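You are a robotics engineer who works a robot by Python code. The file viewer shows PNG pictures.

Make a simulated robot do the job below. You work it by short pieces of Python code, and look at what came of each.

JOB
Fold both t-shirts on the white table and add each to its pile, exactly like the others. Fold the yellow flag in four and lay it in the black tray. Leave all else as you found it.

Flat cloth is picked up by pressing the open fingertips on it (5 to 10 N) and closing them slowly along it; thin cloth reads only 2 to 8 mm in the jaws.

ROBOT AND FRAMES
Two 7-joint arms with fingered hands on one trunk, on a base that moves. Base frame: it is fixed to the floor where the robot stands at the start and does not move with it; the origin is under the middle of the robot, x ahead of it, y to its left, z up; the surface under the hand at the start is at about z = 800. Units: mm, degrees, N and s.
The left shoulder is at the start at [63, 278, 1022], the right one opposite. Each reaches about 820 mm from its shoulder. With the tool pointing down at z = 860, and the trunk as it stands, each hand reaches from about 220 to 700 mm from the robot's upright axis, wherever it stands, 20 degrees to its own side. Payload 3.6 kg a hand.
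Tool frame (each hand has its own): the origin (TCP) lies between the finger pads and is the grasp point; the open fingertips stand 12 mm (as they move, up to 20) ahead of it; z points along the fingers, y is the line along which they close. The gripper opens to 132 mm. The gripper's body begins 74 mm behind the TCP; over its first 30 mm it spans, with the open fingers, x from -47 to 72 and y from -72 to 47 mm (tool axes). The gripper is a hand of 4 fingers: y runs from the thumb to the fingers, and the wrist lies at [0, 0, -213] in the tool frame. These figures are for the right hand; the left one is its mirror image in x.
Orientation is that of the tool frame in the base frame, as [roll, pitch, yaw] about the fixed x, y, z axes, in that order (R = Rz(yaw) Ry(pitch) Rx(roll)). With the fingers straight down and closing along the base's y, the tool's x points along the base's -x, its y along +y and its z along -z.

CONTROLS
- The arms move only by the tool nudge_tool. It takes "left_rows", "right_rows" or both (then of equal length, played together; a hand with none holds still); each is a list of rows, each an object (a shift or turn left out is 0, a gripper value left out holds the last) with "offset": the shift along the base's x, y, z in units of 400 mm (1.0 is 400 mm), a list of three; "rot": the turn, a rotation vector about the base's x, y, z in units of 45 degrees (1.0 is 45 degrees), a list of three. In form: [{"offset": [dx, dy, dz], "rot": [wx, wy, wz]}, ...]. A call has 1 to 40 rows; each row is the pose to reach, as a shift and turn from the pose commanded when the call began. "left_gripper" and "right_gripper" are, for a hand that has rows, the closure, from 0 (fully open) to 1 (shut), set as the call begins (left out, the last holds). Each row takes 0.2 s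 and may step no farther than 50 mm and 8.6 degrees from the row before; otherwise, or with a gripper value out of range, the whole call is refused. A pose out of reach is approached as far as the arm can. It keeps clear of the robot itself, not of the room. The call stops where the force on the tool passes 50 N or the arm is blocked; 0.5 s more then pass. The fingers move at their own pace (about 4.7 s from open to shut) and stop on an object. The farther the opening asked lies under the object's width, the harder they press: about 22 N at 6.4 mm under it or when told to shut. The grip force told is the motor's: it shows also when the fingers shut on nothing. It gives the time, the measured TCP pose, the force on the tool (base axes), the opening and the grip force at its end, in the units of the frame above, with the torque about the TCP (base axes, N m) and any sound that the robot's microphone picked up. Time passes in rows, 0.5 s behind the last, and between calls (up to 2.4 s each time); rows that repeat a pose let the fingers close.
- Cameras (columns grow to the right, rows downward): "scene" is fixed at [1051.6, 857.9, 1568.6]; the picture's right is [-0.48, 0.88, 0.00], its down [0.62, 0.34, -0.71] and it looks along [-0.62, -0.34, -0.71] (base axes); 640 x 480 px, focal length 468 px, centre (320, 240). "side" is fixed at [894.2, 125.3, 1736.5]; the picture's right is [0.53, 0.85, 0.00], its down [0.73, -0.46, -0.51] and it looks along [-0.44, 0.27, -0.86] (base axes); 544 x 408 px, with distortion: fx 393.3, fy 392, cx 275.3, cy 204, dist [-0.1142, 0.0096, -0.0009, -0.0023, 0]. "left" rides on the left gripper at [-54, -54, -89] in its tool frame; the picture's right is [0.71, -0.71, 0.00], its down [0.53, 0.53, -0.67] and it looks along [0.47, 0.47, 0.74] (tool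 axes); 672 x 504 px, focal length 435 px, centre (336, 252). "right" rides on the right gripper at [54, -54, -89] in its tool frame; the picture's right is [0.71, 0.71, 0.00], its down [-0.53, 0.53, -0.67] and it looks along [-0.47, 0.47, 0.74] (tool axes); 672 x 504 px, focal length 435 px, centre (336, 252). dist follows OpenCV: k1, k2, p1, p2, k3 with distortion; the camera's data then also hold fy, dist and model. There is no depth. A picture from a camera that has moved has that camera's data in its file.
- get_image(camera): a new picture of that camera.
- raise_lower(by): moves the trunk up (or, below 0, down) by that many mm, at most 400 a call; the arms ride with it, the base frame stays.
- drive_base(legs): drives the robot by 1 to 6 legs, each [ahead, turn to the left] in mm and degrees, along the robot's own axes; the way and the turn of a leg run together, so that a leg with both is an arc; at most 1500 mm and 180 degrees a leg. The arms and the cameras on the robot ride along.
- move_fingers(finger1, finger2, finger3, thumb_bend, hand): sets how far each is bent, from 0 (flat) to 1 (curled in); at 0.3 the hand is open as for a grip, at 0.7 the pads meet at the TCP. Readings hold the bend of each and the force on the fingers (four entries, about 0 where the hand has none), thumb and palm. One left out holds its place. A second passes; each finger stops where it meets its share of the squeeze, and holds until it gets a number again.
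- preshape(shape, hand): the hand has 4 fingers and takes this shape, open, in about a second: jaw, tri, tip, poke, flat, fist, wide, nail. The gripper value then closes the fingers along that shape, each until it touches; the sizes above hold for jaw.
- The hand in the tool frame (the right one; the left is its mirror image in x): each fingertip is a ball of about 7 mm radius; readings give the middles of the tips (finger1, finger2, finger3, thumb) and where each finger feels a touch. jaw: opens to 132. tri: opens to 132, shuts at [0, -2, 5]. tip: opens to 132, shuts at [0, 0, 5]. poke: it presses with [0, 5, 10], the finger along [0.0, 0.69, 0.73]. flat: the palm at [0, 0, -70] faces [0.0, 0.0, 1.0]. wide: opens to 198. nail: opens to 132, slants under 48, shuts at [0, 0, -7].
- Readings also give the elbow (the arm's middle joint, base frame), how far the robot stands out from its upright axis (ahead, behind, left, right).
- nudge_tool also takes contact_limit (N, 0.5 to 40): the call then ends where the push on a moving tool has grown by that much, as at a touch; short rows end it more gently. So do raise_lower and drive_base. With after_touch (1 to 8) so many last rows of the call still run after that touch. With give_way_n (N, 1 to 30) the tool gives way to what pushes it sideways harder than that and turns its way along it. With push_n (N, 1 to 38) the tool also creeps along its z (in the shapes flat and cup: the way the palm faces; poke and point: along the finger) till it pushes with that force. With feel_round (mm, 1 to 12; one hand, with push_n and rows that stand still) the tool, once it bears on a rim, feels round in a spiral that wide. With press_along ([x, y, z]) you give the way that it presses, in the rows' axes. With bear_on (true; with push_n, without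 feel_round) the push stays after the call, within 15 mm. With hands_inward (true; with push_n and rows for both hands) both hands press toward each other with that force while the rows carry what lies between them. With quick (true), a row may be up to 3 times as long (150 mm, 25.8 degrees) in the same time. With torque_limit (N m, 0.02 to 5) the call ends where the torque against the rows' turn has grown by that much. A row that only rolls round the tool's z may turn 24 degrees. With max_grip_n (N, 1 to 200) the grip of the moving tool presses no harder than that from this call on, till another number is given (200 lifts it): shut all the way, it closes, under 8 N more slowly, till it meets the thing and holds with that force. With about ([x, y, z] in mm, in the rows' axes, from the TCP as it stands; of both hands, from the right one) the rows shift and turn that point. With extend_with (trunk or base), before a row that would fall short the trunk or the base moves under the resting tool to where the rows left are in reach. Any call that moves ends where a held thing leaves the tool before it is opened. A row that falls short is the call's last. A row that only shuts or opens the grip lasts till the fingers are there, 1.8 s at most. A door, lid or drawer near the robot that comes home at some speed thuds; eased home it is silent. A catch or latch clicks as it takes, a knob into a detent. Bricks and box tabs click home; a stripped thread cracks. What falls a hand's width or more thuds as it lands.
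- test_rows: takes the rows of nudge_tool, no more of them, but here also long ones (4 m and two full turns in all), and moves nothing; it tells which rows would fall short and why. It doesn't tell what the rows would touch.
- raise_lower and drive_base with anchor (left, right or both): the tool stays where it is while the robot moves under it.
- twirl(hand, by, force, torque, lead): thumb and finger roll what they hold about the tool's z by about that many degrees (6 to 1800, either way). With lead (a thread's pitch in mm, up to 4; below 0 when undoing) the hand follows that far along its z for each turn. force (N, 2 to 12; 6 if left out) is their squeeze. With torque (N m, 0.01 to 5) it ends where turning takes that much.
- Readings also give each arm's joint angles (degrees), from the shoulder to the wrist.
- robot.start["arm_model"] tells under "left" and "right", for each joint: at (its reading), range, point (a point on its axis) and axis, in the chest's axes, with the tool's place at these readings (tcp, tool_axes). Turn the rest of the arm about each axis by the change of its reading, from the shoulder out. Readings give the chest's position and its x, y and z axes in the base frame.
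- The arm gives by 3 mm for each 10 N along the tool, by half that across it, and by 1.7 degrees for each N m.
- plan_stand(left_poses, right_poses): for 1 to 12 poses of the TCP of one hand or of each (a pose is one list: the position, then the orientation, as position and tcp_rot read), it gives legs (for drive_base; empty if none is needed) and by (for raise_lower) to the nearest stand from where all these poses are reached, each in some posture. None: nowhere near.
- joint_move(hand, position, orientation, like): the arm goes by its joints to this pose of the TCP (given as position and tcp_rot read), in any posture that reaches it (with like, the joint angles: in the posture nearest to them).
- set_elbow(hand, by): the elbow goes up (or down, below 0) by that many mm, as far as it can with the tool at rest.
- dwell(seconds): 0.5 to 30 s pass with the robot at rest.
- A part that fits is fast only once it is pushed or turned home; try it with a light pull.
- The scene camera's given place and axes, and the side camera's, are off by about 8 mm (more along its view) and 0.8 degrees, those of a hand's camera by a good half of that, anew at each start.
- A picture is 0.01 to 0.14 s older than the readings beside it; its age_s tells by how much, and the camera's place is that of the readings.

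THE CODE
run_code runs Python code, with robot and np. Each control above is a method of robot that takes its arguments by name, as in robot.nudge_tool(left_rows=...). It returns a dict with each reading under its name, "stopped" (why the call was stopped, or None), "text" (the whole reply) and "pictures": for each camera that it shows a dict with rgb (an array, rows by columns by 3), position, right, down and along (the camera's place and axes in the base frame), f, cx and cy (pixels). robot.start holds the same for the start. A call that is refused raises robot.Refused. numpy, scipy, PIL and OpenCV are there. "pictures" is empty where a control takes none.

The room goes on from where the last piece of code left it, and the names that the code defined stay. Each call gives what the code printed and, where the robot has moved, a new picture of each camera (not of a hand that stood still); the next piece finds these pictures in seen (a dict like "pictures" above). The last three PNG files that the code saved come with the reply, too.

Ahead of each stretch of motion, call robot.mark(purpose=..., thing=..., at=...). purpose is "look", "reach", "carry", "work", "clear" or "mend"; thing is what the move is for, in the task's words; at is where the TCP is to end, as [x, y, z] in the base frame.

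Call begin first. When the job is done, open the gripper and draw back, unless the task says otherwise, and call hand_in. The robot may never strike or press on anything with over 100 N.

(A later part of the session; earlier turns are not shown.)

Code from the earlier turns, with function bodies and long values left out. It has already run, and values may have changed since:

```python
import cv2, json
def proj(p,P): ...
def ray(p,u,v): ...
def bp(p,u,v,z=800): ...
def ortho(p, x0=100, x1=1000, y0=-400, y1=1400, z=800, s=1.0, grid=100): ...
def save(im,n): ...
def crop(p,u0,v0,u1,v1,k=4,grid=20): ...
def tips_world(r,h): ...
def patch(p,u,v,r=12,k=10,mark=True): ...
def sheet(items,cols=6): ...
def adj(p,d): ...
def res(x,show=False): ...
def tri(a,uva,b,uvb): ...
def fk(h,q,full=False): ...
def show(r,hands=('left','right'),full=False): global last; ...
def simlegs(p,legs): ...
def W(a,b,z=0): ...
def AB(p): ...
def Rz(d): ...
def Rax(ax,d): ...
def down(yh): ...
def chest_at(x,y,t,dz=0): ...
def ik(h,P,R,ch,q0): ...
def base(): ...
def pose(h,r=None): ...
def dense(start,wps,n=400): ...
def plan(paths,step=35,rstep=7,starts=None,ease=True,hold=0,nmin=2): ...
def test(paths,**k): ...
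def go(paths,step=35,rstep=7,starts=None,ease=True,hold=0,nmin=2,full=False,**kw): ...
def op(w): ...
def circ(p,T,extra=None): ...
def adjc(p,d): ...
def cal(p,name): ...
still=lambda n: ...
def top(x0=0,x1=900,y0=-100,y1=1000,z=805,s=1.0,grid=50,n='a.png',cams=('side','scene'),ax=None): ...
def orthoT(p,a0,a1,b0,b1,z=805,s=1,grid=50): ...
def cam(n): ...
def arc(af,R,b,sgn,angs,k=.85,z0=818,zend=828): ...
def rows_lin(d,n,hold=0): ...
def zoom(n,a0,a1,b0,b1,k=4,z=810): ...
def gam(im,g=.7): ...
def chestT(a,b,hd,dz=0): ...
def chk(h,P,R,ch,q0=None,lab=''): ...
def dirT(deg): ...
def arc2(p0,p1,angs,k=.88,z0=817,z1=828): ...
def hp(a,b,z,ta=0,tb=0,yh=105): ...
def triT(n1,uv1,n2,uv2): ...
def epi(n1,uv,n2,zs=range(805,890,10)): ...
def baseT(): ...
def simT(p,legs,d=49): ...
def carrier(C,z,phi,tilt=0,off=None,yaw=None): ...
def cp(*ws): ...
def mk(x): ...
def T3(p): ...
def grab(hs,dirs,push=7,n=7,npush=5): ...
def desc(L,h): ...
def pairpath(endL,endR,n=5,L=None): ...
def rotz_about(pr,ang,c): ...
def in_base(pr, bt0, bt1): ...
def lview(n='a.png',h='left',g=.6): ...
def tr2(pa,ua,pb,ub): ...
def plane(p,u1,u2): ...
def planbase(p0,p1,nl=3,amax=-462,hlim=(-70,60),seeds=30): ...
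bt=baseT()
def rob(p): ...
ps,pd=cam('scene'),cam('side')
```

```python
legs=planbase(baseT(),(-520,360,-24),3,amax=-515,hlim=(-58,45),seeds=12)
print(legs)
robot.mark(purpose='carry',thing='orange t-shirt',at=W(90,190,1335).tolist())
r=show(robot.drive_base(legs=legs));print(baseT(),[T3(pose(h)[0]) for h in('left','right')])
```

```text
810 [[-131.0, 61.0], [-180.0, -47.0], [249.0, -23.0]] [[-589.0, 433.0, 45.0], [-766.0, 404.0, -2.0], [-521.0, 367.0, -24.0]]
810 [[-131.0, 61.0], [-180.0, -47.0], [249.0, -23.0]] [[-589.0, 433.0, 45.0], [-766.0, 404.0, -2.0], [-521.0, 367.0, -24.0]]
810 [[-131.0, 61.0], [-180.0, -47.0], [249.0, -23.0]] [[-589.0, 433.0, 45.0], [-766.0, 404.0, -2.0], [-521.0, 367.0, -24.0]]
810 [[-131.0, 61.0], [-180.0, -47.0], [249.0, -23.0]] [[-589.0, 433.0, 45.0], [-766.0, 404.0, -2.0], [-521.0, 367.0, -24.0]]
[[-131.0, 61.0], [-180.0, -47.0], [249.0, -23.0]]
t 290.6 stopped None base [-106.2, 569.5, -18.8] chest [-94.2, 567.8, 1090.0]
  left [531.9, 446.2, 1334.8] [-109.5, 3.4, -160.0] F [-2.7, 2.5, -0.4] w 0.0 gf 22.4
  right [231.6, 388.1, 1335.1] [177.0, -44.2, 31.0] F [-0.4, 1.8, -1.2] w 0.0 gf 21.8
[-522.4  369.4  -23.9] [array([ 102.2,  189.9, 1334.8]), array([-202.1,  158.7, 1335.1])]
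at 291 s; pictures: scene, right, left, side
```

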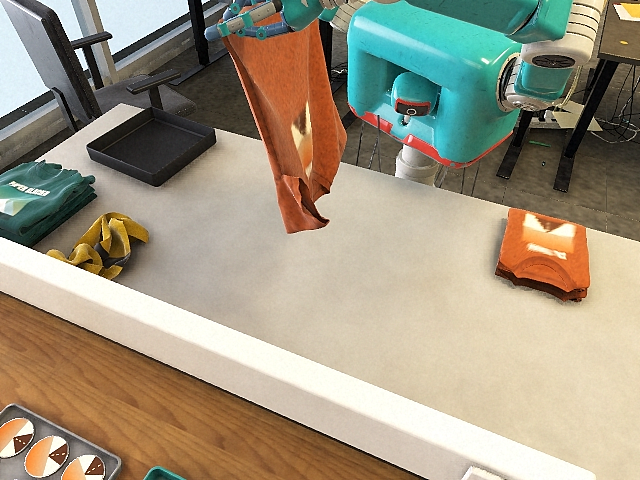

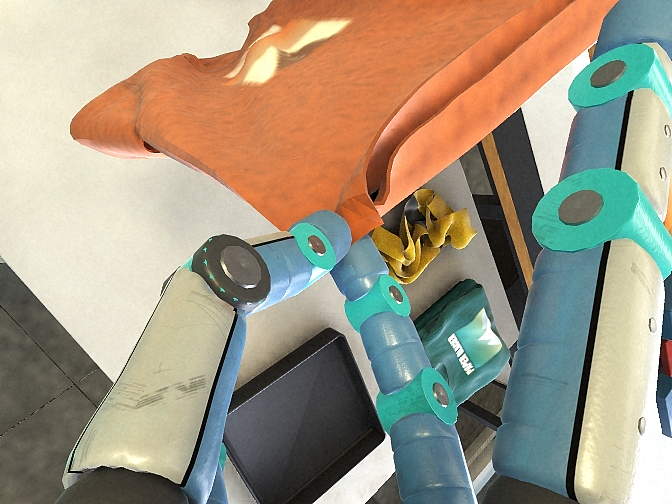

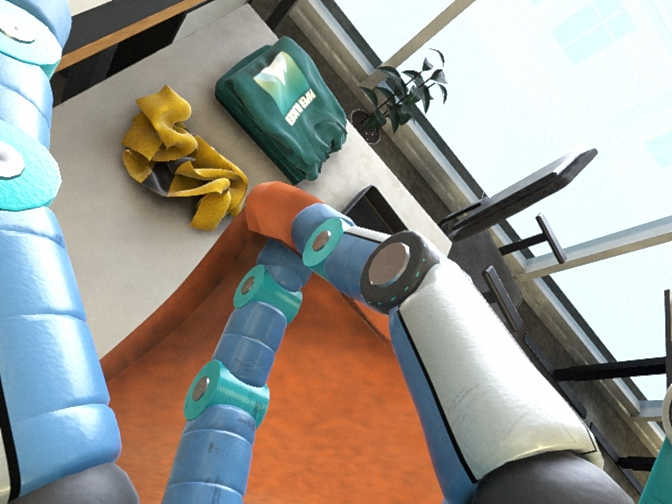

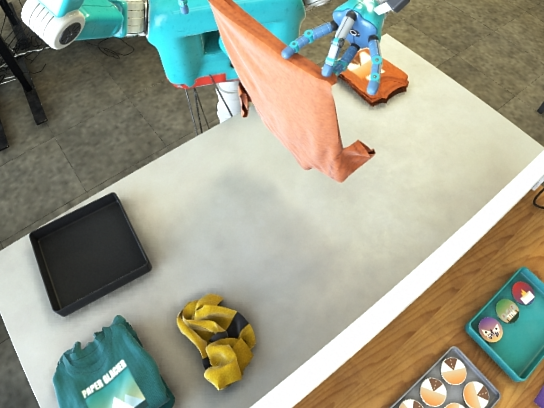

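```python
def pr(aL,b,z,taL,tbL,taR,tbR,yR=-65,D=304,dzR=0): return {'left':hp(aL,b,z,taL,tbL,90),'right':hp(aL-D,b,z+dzR,taR,tbR,yR)}
ph1=cp(pr(150,125,1250,-68,-25,15,-36),pr(160,125,1175,-64,-28,12,-30),pr(150,175,1125,-60,-26,10,-24),pr(112,265,1070,-55,-22,10,-15),pr(96,345,1005,-50,-18,12,-8))
t=robot.test_rows(**plan(ph1,step=30));print(t['text'][:400])
ch=chestT(*baseT(),80);ql=qr=None
for i in range(5):
    ql=chk('left',*ph1['left'][i],ch,ql);qr=chk('right',*ph1['right'][i],ch,qr)
ph2=cp(pr(93,435,920,-45,-15,12,0),pr(92,505,858,-42,-13,10,0,dzR=-5),pr(92,528,838,-40,-12,8,0,dzR=-12))
B2=simT(baseT(),[[0,32]]);print(B2);ch2=chestT(*B2,80)
ql=chk('left',*ph1['left'][-1],ch2,ql);qr=chk('right',*ph1['right'][-1],ch2,qr)
for i in range(3):
    ql=chk('left',*ph2['left'][i],ch2,ql);qr=chk('right',*ph2['right'][i],ch2,qr)
```

```text
every row is in reach
left fingertips at the last pose, as now bent (base frame): [[583.0, 622.0, 1018.0], [514.0, 601.0, 993.0], [443.0, 573.0, 988.0], [513.0, 599.0, 1001.0]]
right fingertips at the last pose, as now bent (base frame): [[281.0, 612.0, 1021.0], [212.0, 570.0, 997.0], [138.0, 535.0, 986.0], [208.0, 577.0, 1000.0]]
 left [ 129.   44. -109.   62.  -41.   21.  -18.] err 0.2 elbow [-100.  543.] 1296 wrist [ 60. 304.] 1322
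 right [109.  50. -37. 102.  96. -98. 129.] err 0.0 elbow [-379. -122.] 1235 wrist [-279.   80.] 1416
 left [ 130.   41. -120.   68.  -45.   12.  -11.] err 0.2 elbow [-100.  532.] 1292 wrist [ 60. 294.] 1257
 right [102.  49. -41. 107.  94. -96. 128.] err 0.0 elbow [-368. -128.] 1201 wrist [-250.   87.] 1355
 left [ 130.   49. -124.   82.  -47.    8.  -12.] err 0.2 elbow [-97. 574.] 1296 wrist [ 57. 341.] 1221
 right [103.  41. -46. 109.  93. -96. 136.] err 0.0 elbow [-338. -101.] 1192 wrist [-240.  141.] 1317
 left [ 133.   63. -131.  101.  -52.    5.  -16.] err 0.1 elbow [-106.  653.] 1300 wrist [ 32. 427.] 1183
 right [105.  28. -52. 111.  95. -95. 149.] err 0.1 elbow [-297.  -41.] 1181 wrist [-247.  229.] 1272
 left [ 125.   77. -127.  109.  -56.   10.  -27.] err 0.2 elbow [-106.  724.] 1258 wrist [ 30. 500.] 1135
 right [103.  15. -59. 106.  91. -90. 154.] err 0.1 elbow [-270.   21.] 1148 wrist [-238.  301.] 1211
[-526.11271542  342.64390188    8.1       ]
 left [104.  29. -87.  62. -45.  37. -53.] err 0.0 elbow [-195.  681.] 1160 wrist [ 30. 500.] 1135
 right [ 147.   46. -109.  130.  118.  -44.  171.] err 0.1 elbow [-233.   56.] 1366 wrist [-237.  301.] 1211
 left [ 94.  36. -88.  64. -46.  42. -65.] err 0.3 elbow [-204.  731.] 1118 wrist [ 38. 580.] 1065
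 right [ 137.   25. -110.  114.  120.  -36.  169.] err 0.0 elbow [-192.  166.] 1310 wrist [-211.  391.] 1128
 left [ 87.  39. -86.  59. -45.  47. -76.] err 0.1 elbow [-214.  754.] 1083 wrist [ 44. 644.] 1012
 right [ 130.    7. -111.   96.  120.  -37.  169.] err 0.1 elbow [-192.  246.] 1247 wrist [-212.  468.] 1063
 left [ 85.  38. -87.  56. -45.  50. -79.] err 0.1 elbow [-216.  755.] 1074 wrist [ 48. 662.] 997
 right [ 126.    1. -111.   87.  121.  -41.  167.] err 0.1 elbow [-196.  271.] 1216 wrist [-212.  498.] 1037
at 293 s; pictures: scene, side
```

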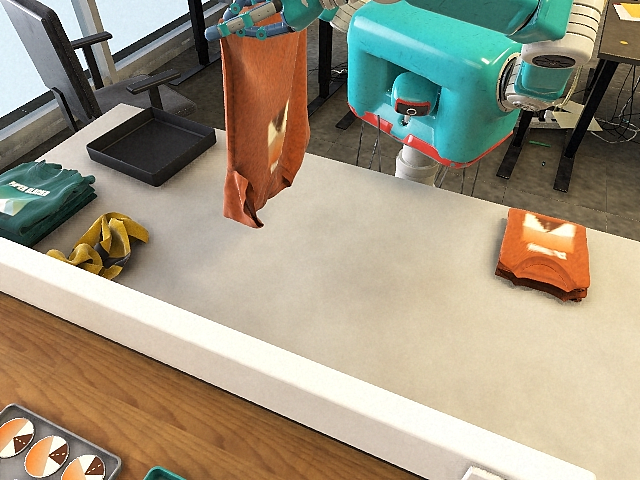

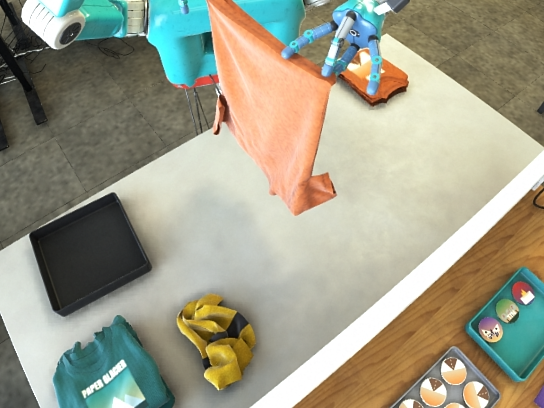

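```python
ph1=cp(pr(150,125,1250,-68,-25,15,-36,-60),pr(160,125,1175,-64,-28,12,-30,-55),pr(150,175,1125,-60,-26,10,-24,-50),pr(112,265,1070,-55,-22,10,-15,-42),pr(96,345,1005,-50,-18,12,-8,-38))
t=robot.test_rows(**plan(ph1,step=28));print(t['text'][:40])
if 'every row' in t['text']:
    robot.mark(purpose='work',thing='orange t-shirt',at=W(92,528,838).tolist())
    r=go(ph1,step=28,full=True)
    save(np.hstack([crop(cam('scene'),200,60,460,330,3),cv2.resize(crop(cam('side'),180,60,420,300,4),(810,810))]),'a.png')
```

```text
every row is in reach
left fingertips at
t 300.2 stopped None base [-106.2, 569.4, -18.8] chest [-94.3, 568.0, 1090.0]
  left [510.9, 600.4, 1005.2] [-128.7, 11.6, -160.9] F [-2.6, 2.6, 0.3] w 0.0 gf 22.4
    tips [[-76.0, -0.6, 3.9], [0.3, 9.8, 8.1], [75.7, 0.2, 4.4], [0.3, 2.5, 3.3]] bend [0.27, 0.67, 0.27, 0.7] ff [0.0, 0.0, 0.1, 0.0, 0.0, 0.0] 
    q [118.5, 74.6, -123.6, 106.6, -55.4, 11.6, -27.4] elbow [272.0, 961.0, 1255.1]
  right [208.7, 573.4, 1004.7] [-178.7, -14.3, 56.0] F [0.1, 1.5, -0.9] w 0.0 gf 22.2
    tips [[83.4, 0.1, 0.2], [-0.1, 5.4, 7.1], [-83.2, -0.4, 1.8], [1.0, -3.4, 4.9]] bend [0.19, 0.7, 0.18, 0.7] ff [0.1, 0.0, 0.0, 0.0, 0.0, 0.0] 
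    q [98.7, 14.6, -57.8, 104.1, 90.9, -90.8, 124.7] elbow [162.0, 247.1, 1143.1]
  >> ["left joints allow a turn about the tool's z of: [160.0, -290.0]", "right joints allow a turn about the tool's z of: [50.0, -290.0]"]
at 300 s; pictures: scene, right, left, side, a.png
```

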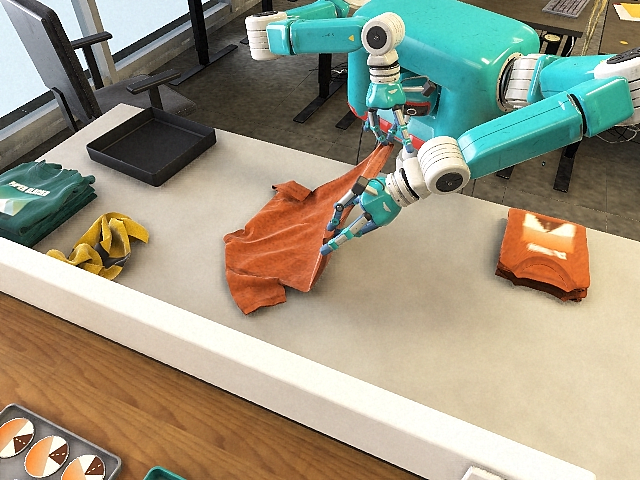

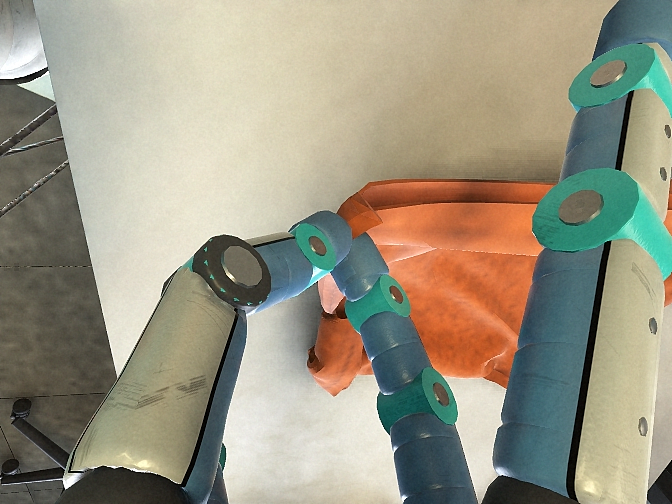

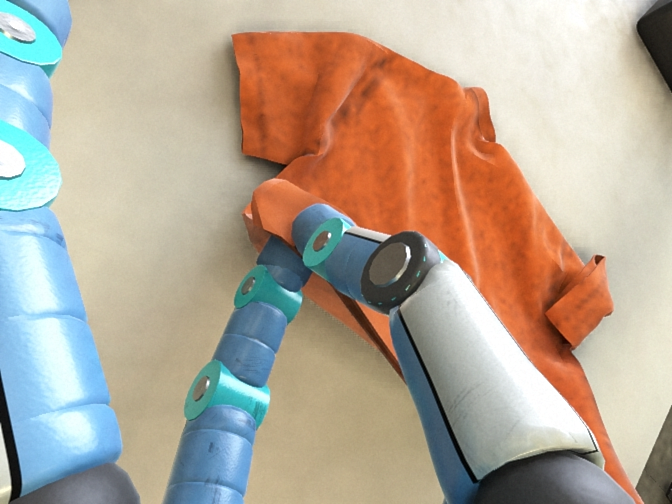

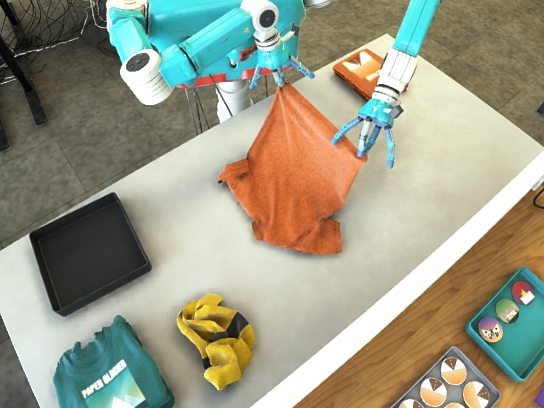

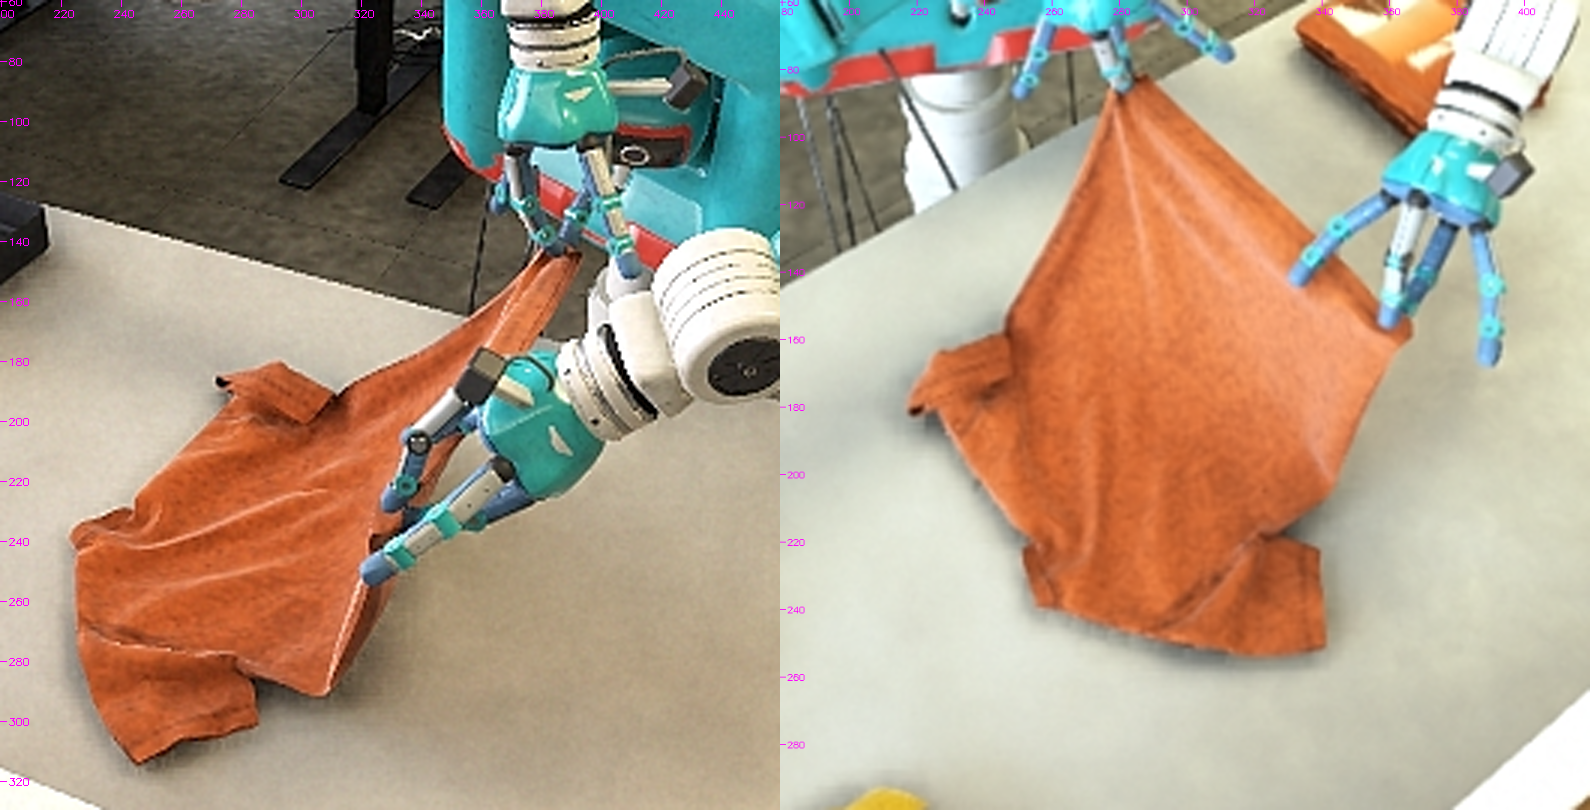

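```python
ims=[orthoT(cam(c),-300,300,-20,420,808,1.6,50) for c in('side','scene','left')]
save(np.hstack(ims[:2]),'a.png');save(ims[2],'b.png')
```

```text
at 303 s; pictures: a.png, b.png
```

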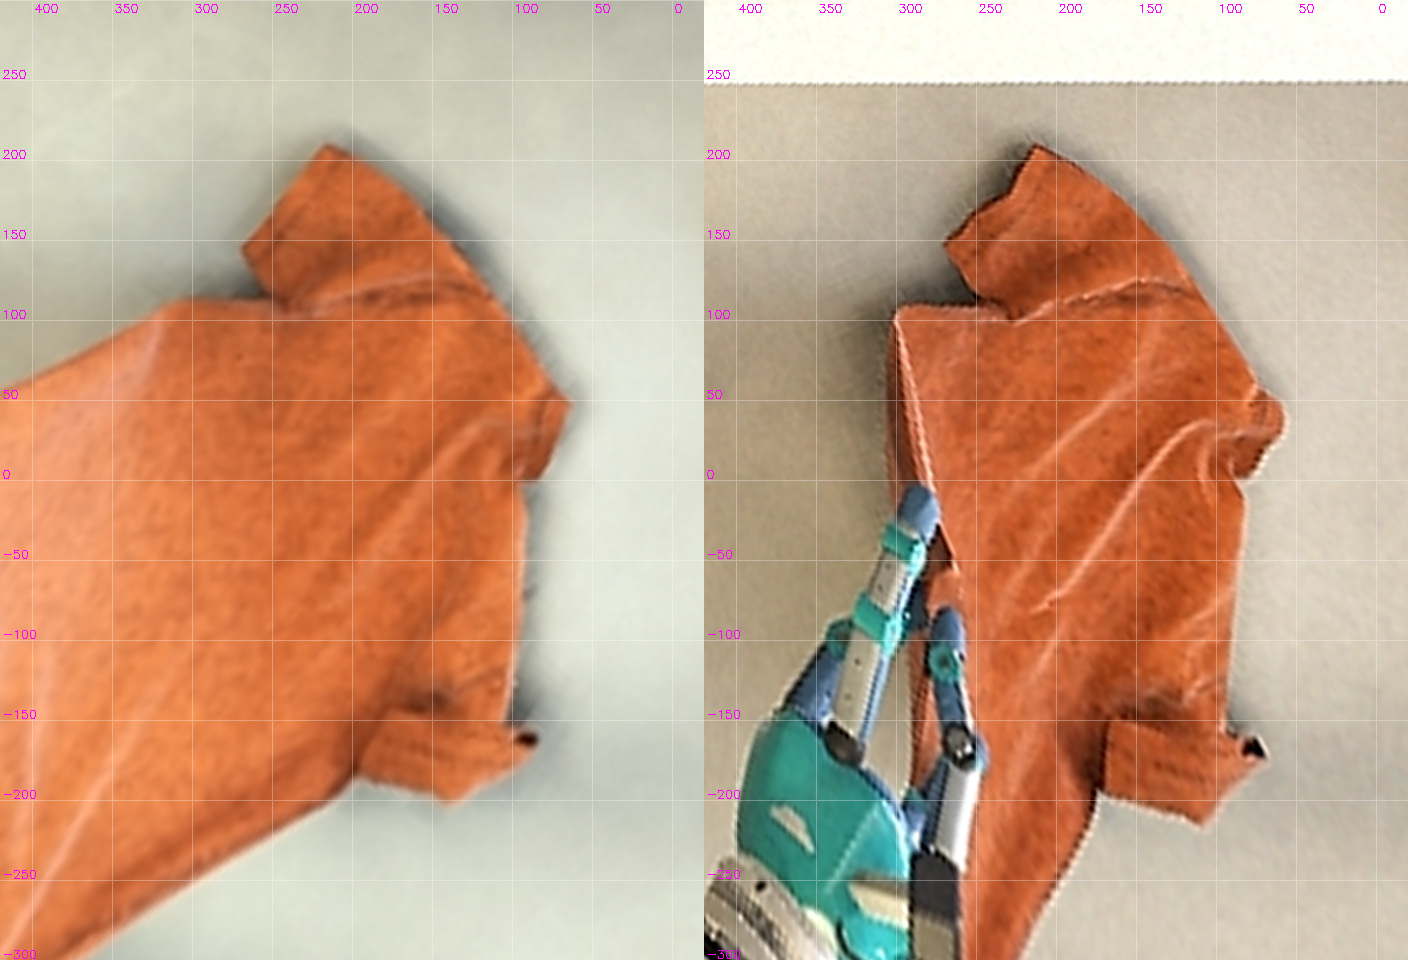

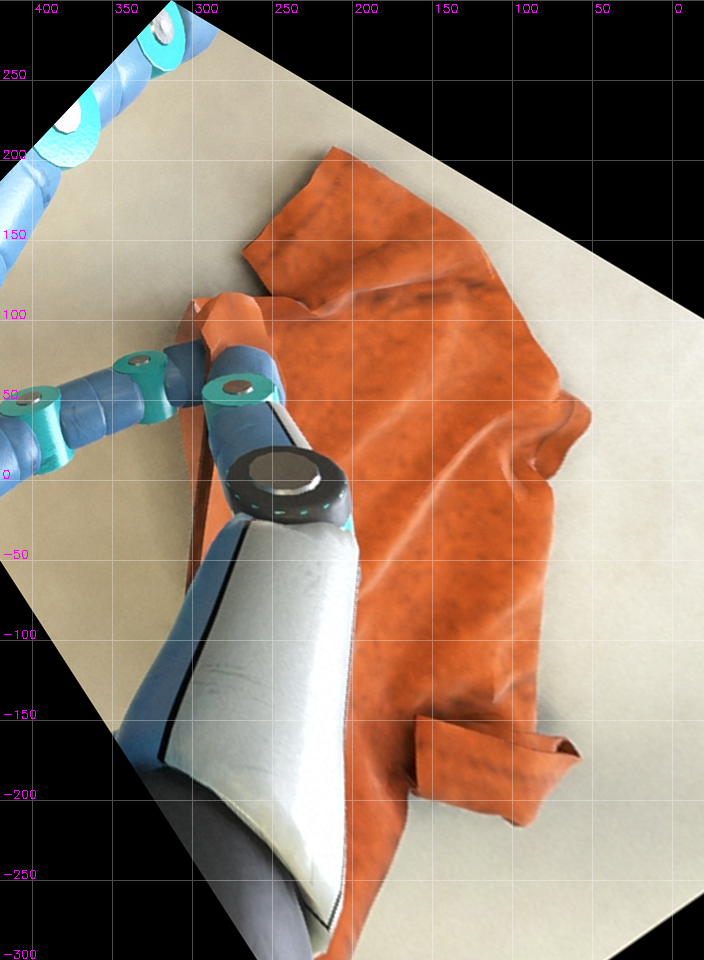

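```python
r=show(robot.drive_base(legs=[[0,36]],anchor='both'),full=True);print(baseT(),[T3(pose(h)[0]) for h in('left','right')])
ph2=cp(pr(93,440,925,-45,-15,12,0,-38),pr(92,510,860,-42,-13,10,0,-38,dzR=-8),pr(92,532,838,-40,-12,6,0,-38,dzR=-13))
t=robot.test_rows(**plan(ph2,step=28));print(t['text'][:700])
```

```text
t 311.5 stopped None base [-97.1, 538.9, 16.2] chest [-87.9, 540.0, 1090.5]
  left [507.3, 591.5, 1004.3] [-128.6, 11.3, -161.8] F [-8.4, -12.7, -1.1] w 0.0 gf 21.9
    tips [[-76.0, -0.6, 3.9], [0.7, 10.0, 9.8], [75.7, 0.2, 4.4], [-0.4, 3.8, 3.8]] bend [0.27, 0.66, 0.27, 0.7] ff [0.0, 0.1, 0.0, 0.1, 0.0, 0.0] 
    q [100.7, 21.6, -85.3, 53.4, -42.1, 42.1, -59.2] elbow [176.1, 881.1, 1152.1]
  right [205.6, 568.9, 1005.2] [-178.8, -14.2, 55.1] F [-0.9, 0.9, -1.0] w 0.0 gf 22.1
    tips [[83.4, 0.1, 0.2], [-0.1, 5.4, 7.1], [-83.2, -0.4, 1.8], [1.0, -3.4, 4.9]] bend [0.19, 0.7, 0.18, 0.7] ff [0.1, 0.1, 0.0, 0.0, 0.1, 0.1] 
    q [92.9, 39.7, -54.4, 131.8, 94.5, -95.1, 162.9] elbow [338.1, 289.1, 1153.8]
[-516.1  338.1   11.1] [array([  90.6,  336.8, 1004.3]), array([-211.9,  341.1, 1005.2])]
every row is in reach
left fingertips at the last pose, as now bent (base frame): [[565.0, 800.0, 848.0], [492.0, 789.0, 825.0], [419.0, 767.0, 823.0], [491.0, 786.0, 833.0]]
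right fingertips at the last pose, as now bent (base frame): [[233.0, 828.0, 831.0], [193.0, 757.0, 817.0], [143.0, 689.0, 817.0], [186.0, 761.0, 820.0]]
at 312 s; pictures: scene, right, left, side
```

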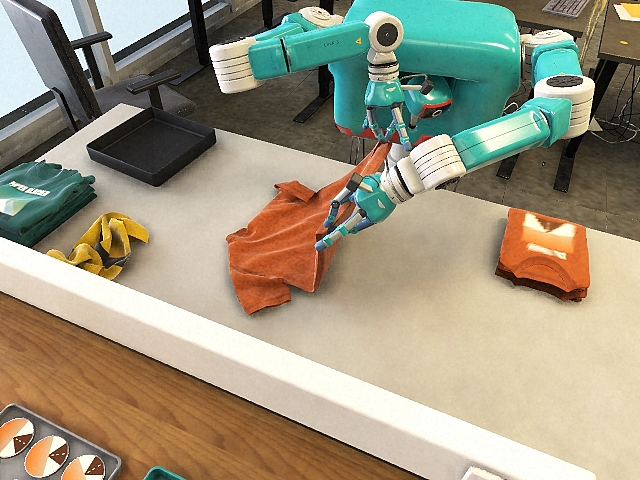

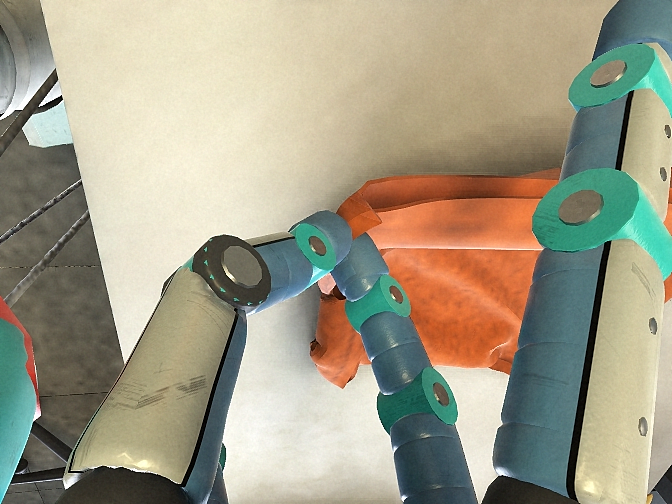

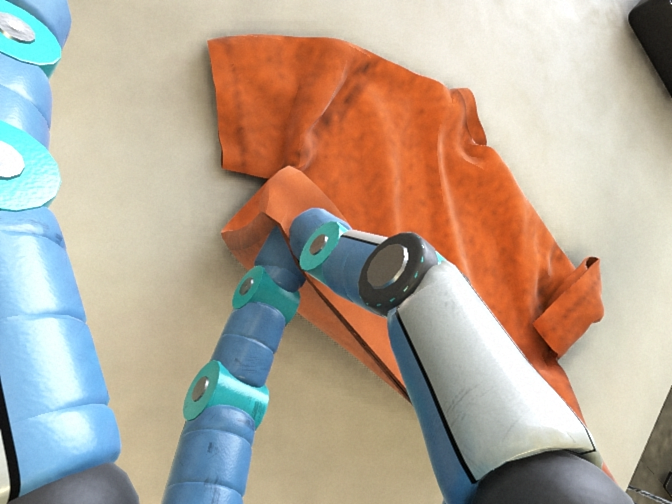

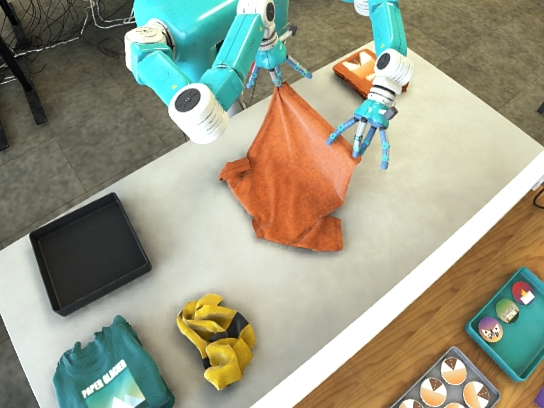

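```python
g=robot.get_image(camera='left');print({k:g[k] for k in g if k.startswith('left_') and k in('left_contact_force','left_position','left_torque')}); print([k for k in g])
print([T3(pose(h)[0]) for h in('left','right')])
```

```text
{}
['stopped', 'text', 'taken', 'pictures']
[array([  90.6,  336.8, 1004.3]), array([-211.9,  341.1, 1005.2])]
at 314 s; pictures: none, as the robot has not moved
```

```python
r=show(robot.dwell(seconds=0.5));print([T3(pose(h)[0]) for h in('left','right')])
```

```text
t 317.2 stopped None base [-97.2, 539.0, 16.2] chest [-88.5, 539.7, 1090.2]
  left [507.1, 590.8, 1004.3] [-128.7, 11.3, -161.6] F [-1.4, 1.0, -2.0] w 0.0 gf 22.4
  right [205.4, 568.9, 1005.6] [-178.8, -14.2, 55.2] F [-1.1, 1.0, -1.0] w 0.0 gf 21.5
[array([  90.3,  336.1, 1004.3]), array([-212.1,  341.1, 1005.6])]
at 317 s; pictures: scene, side
```

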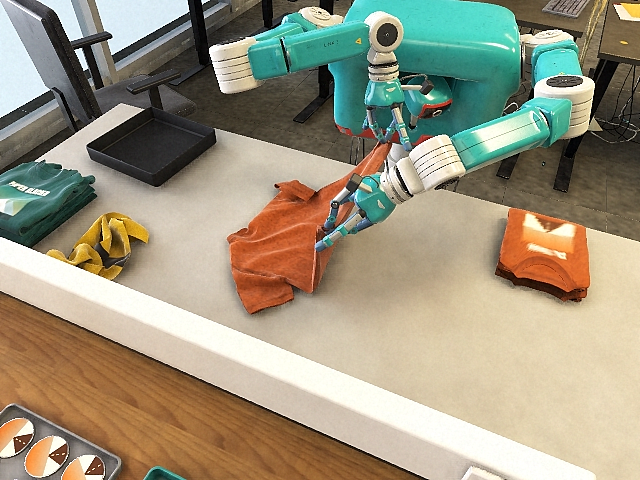

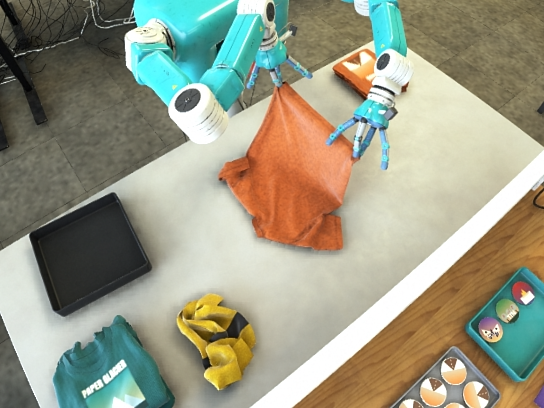

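```python
robot.mark(purpose='work',thing='orange t-shirt',at=W(92,532,838).tolist())
r=go(ph2,step=28,full=True)
ims=[orthoT(cam(c),-330,280,0,620,808,1.25,50) for c in('side','scene')]
save(np.hstack(ims),'a.png')
```

```text
t 320.0 stopped None base [-97.2, 539.0, 16.2] chest [-88.5, 539.7, 1090.2]
  left [490.8, 787.1, 837.9] [-139.2, 9.1, -167.6] F [-1.3, 0.8, -2.0] w 0.0 gf 21.9
    tips [[-76.0, -0.6, 3.9], [-0.2, 11.0, 9.2], [75.7, 0.2, 4.4], [0.0, 4.4, 1.7]] bend [0.27, 0.65, 0.27, 0.7] ff [0.0, 0.0, 0.0, 0.1, 0.0, 0.0] 
    q [82.3, 28.8, -83.5, 41.4, -44.5, 57.3, -85.9] elbow [154.0, 946.1, 1062.9]
  right [187.9, 758.9, 824.6] [-176.4, -4.8, 57.2] F [-0.3, 0.9, -0.7] w 0.0 gf 21.9
    tips [[83.4, 0.1, 0.2], [-0.1, 5.4, 7.1], [-83.2, -0.4, 1.8], [1.0, -3.4, 4.9]] bend [0.19, 0.7, 0.18, 0.7] ff [0.0, 0.1, 0.0, 0.0, 0.1, 0.0] 
    q [86.4, 2.4, -75.2, 84.3, 77.4, -83.0, 146.9] elbow [280.1, 461.9, 1049.9]
  >> ["left joints allow a turn about the tool's z of: [90.0, -280.0]", "right joints allow a turn about the tool's z of: [30.0, -320.0]"]
at 320 s; pictures: scene, right, left, side, a.png
```

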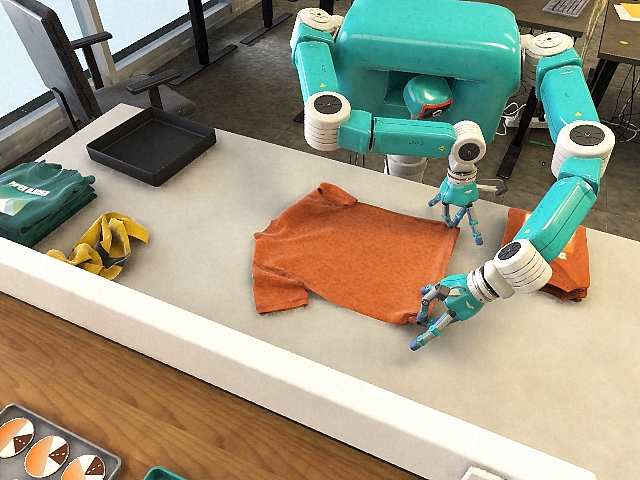

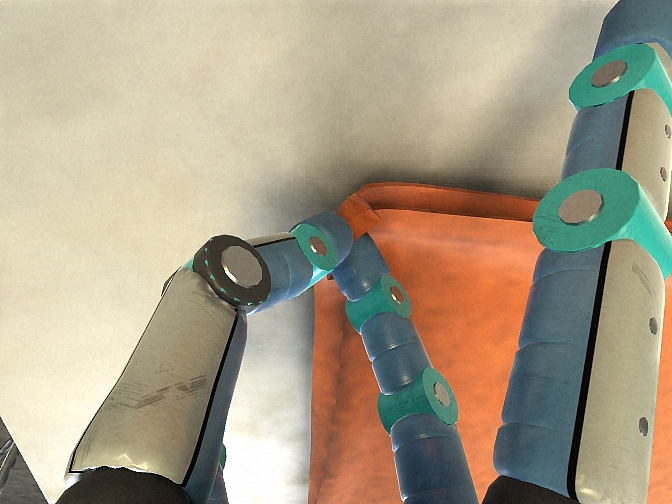

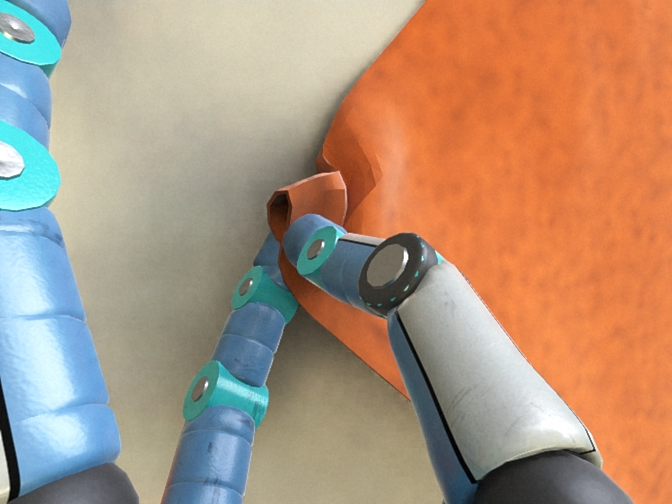

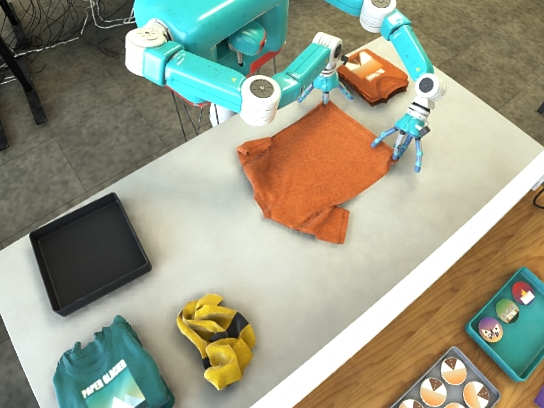

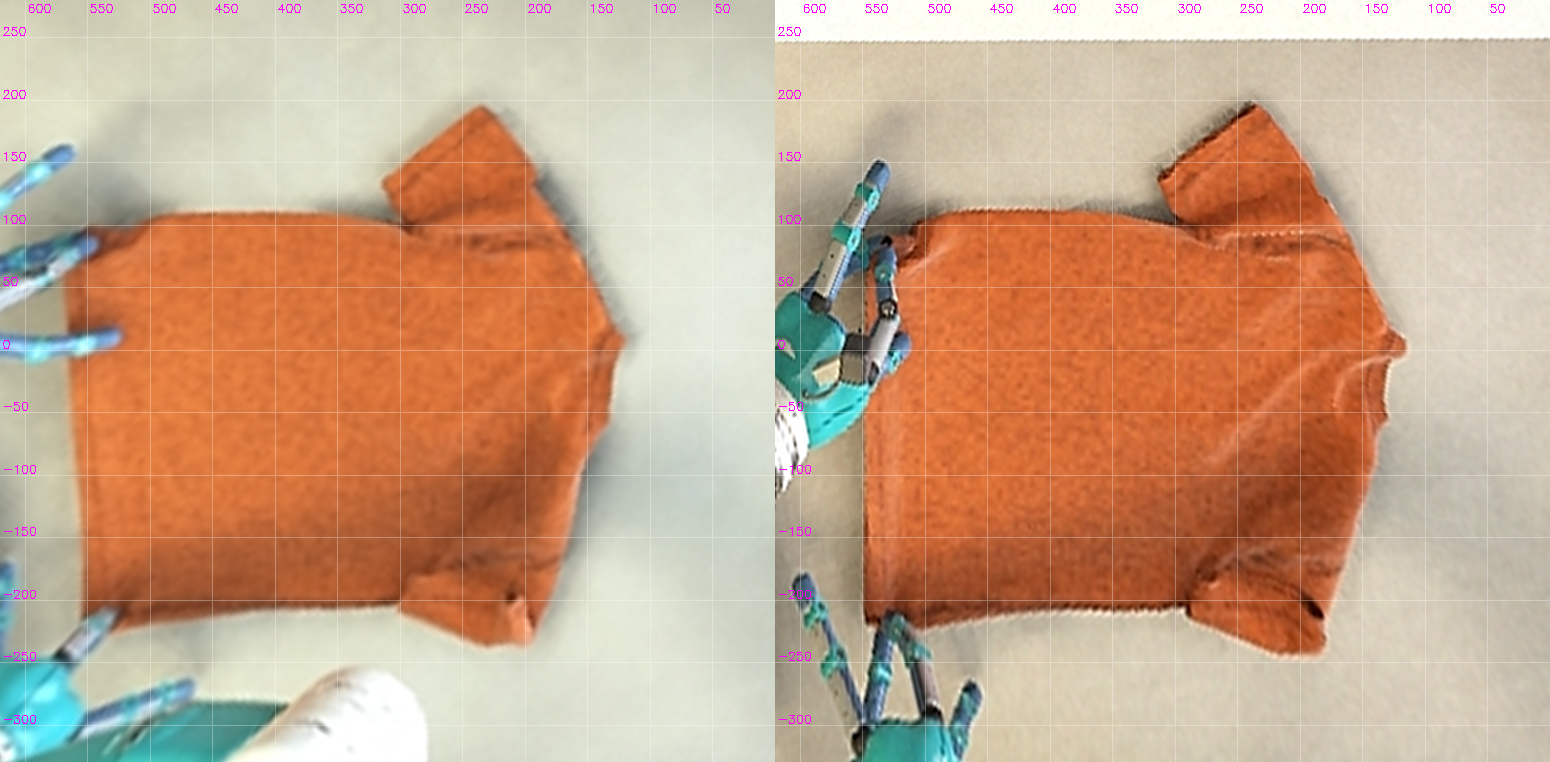

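```python
save(np.hstack([crop(cam('scene'),245,170,375,260,7),crop(cam('side'),225,125,315,230,6)]),'a.png')
print(triT('scene',(336,193),'side',(247,148)))
print(simT(baseT(),[[-80,-14]]))
```

```text
(array([-223.2,  227.4,  797.2]), np.float64(4.4))
[-596.65081131  344.40705345   -2.9       ]
at 320 s; pictures: a.png
```

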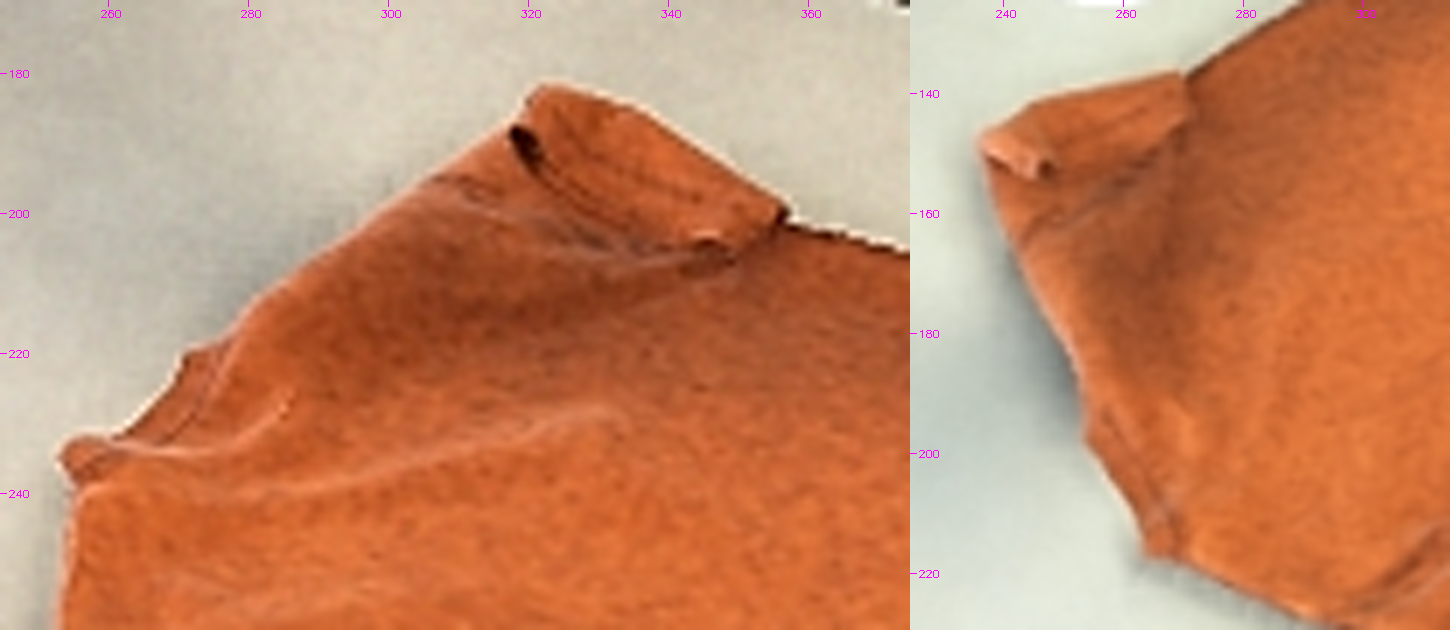

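```python
B0=baseT();legs=[[-80,-14]];B1=simT(B0,legs)
robot.mark(purpose='clear',thing='orange t-shirt',at=W(90,545,880).tolist())
r=go({'left':[hp(97,540,836,-40,-12,90)],'right':[hp(-214,535,825,6,0,-38)]},hold=2,left_gripper=op(42),right_gripper=op(40))
gL=in_base(hp(-215,525,915,0,0,180),B1,B0);gR=in_base(hp(-205,200,915,0,0,0),B1,B0);print(T3(gL[0]),T3(gR[0]))
paths={'left':[hp(92,565,885,-35,-10,95),hp(-40,590,930,-12,-4,150),gL],'right':[hp(-212,525,880,6,0,-35),hp(-175,400,915,2,0,-10),gR]}
t=robot.test_rows(**plan(paths));print(t['text'][:40])
if 'every row' in t['text']:
    robot.mark(purpose='reach',thing='orange t-shirt',at=W(-205,200,915).tolist())
    r=go(paths)
    r=show(robot.drive_base(legs=legs));print(baseT(),[T3(pose(h)[0]) for h in('left','right')])
    ims=[orthoT(cam(c),-330,280,0,620,808,1.25,50) for c in('side','scene')]
    save(np.hstack(ims),'a.png')
```

```text
t 322.2 stopped None base [-97.2, 539.0, 16.2] chest [-88.4, 539.7, 1090.2]
  left [495.7, 794.2, 836.5] [-139.2, 9.1, -167.1] F [-0.5, 1.2, -1.7] w 44.4 gf 0.1
  right [187.4, 761.8, 824.7] [-176.3, -4.8, 56.6] F [-1.8, 0.6, -0.7] w 40.8 gf 0.0
  >> ["left joints allow a turn about the tool's z of: [90.0, -280.0]", "right joints allow a turn about the tool's z of: [30.0, -320.0]"]
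[-189.6  605.8  915. ] [-101.2  292.8  915. ]
every row is in reach
left fingertips at
t 326.3 stopped None base [-97.2, 539.0, 16.2] chest [-88.7, 539.8, 1091.1]
  left [204.1, 834.8, 915.3] [179.9, 0.2, -70.8] F [-3.7, -1.8, 1.6] w 44.4 gf 0.2
  right [319.8, 530.3, 915.0] [-179.9, -0.1, 109.1] F [-1.3, 0.7, -0.4] w 40.8 gf 0.0
  >> ["left joints allow a turn about the tool's z of: [250.0, -120.0]", "right joints allow a turn about the tool's z of: [90.0, -250.0]"]
t 328.1 stopped None base [-177.5, 530.3, 2.3] chest [-166.7, 532.3, 1091.0]
  left [188.9, 747.3, 915.5] [179.7, 0.2, -84.9] F [-3.5, -1.2, 2.0] w 44.4 gf 0.1
  right [227.5, 423.7, 915.0] [180.0, 0.0, 95.0] F [-1.3, 0.9, -0.7] w 40.8 gf 0.0
[-596.9  336.7   -2.8] [array([-212.7,  520.3,  915.5]), array([-203. ,  194.5,  915. ])]
at 328 s; pictures: scene, right, left, side, a.png
```

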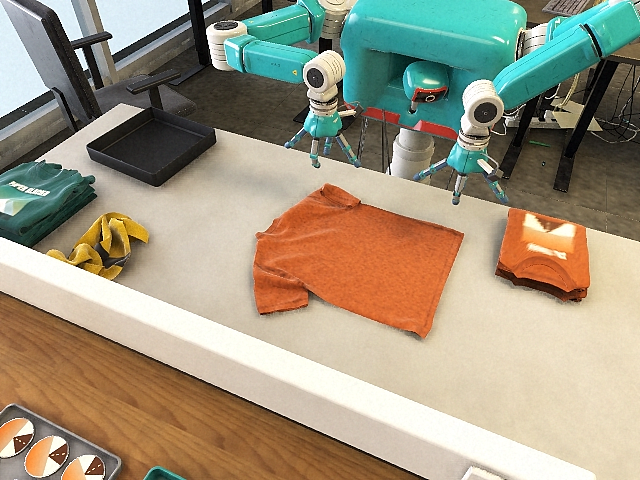

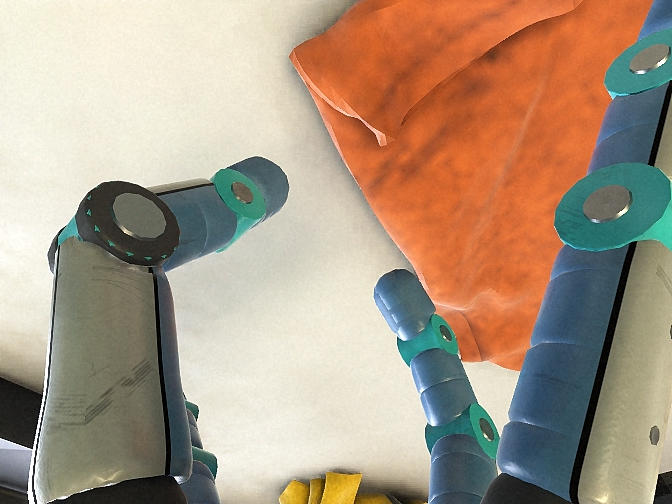

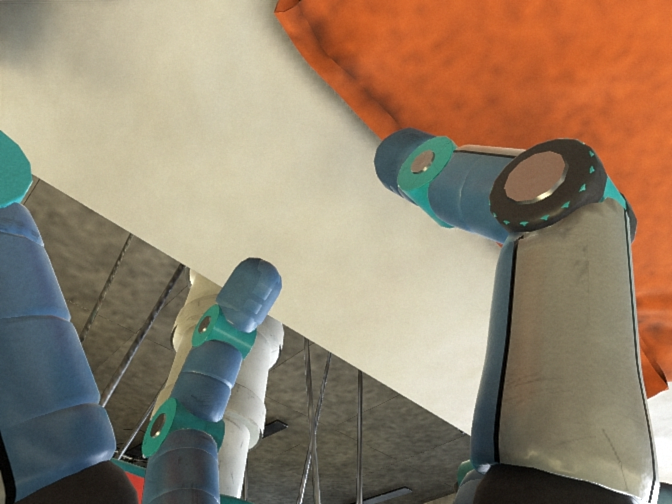

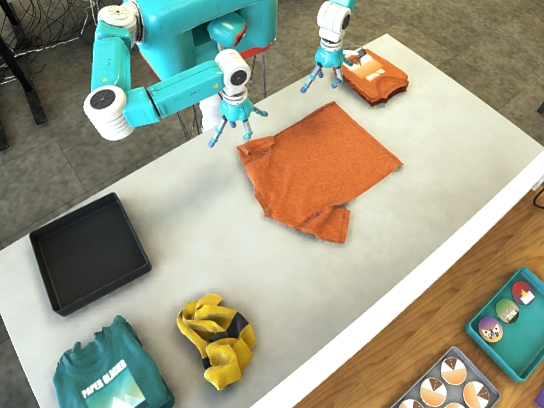

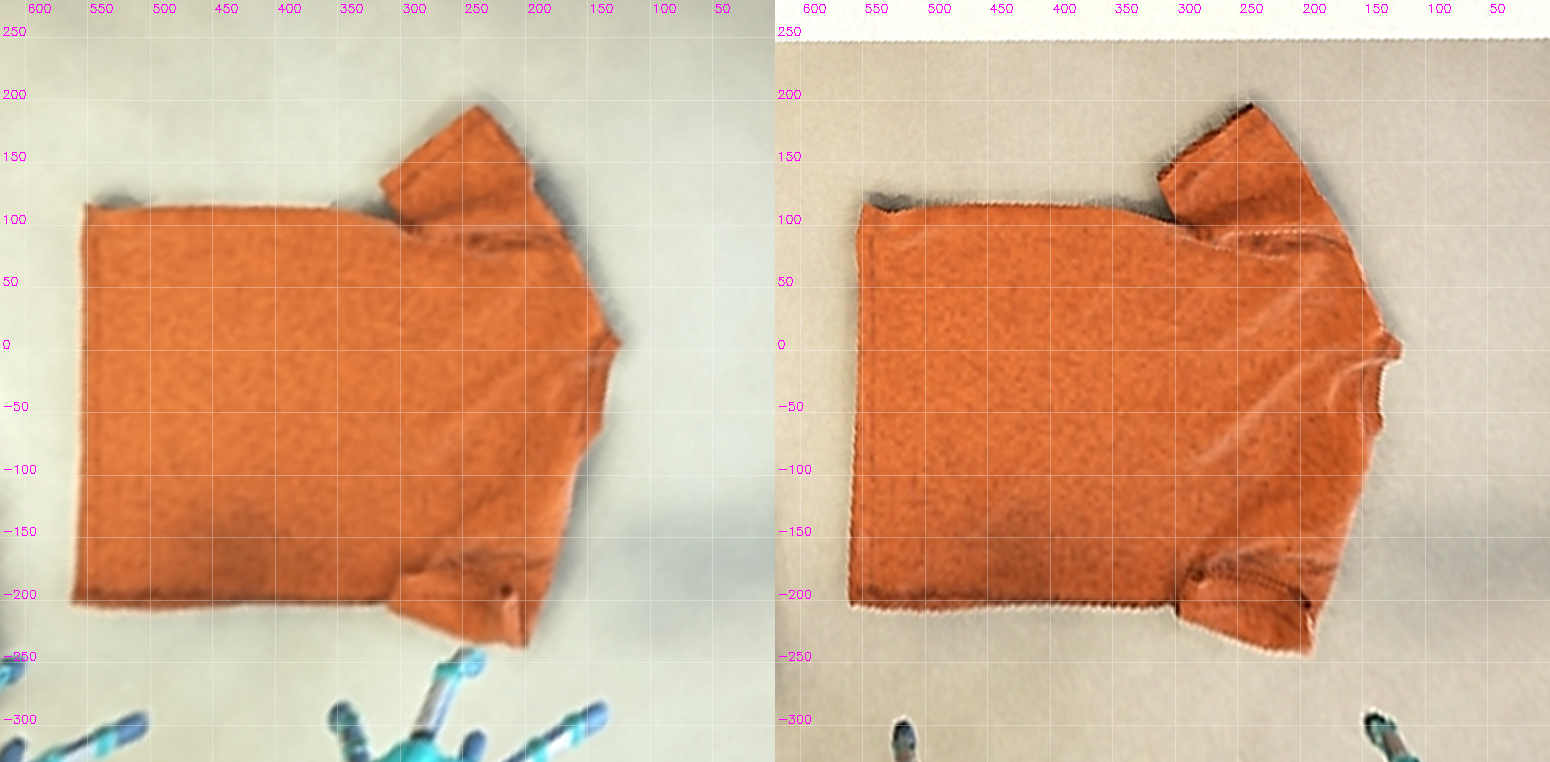

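```python
pr_=cam('right');picR0=pr_
save(np.hstack([crop(pr_,270,0,590,200,3),crop(pr_,400,250,540,400,4)]),'a.png')
print('tip',triT('right',(386,144),'scene',(324,190)),triT('right',(386,144),'side',(247,151)))
print('fold top',triT('right',(292,55),'scene',(325,183)))
print('lower tip',triT('right',(580,3),'scene',(354,206)))
save(np.hstack([crop(cam('scene'),305,175,375,220,12),crop(cam('side'),228,128,288,173,12)]),'b.png')
print(proj(cam('scene'),np.array([W(-195,205,825)])))
```

```text
tip (array([-183.5,  207.6,  833.9]), np.float64(7.6)) (array([-184. ,  203.9,  836.4]), np.float64(1.4))
fold top (array([-231.3,  195.6,  814.8]), np.float64(3.3))
lower tip (array([-170.4,  292.2,  820.6]), np.float64(8.7))
[[323.42984474 189.16547482]]
at 328 s; pictures: a.png, b.png
```

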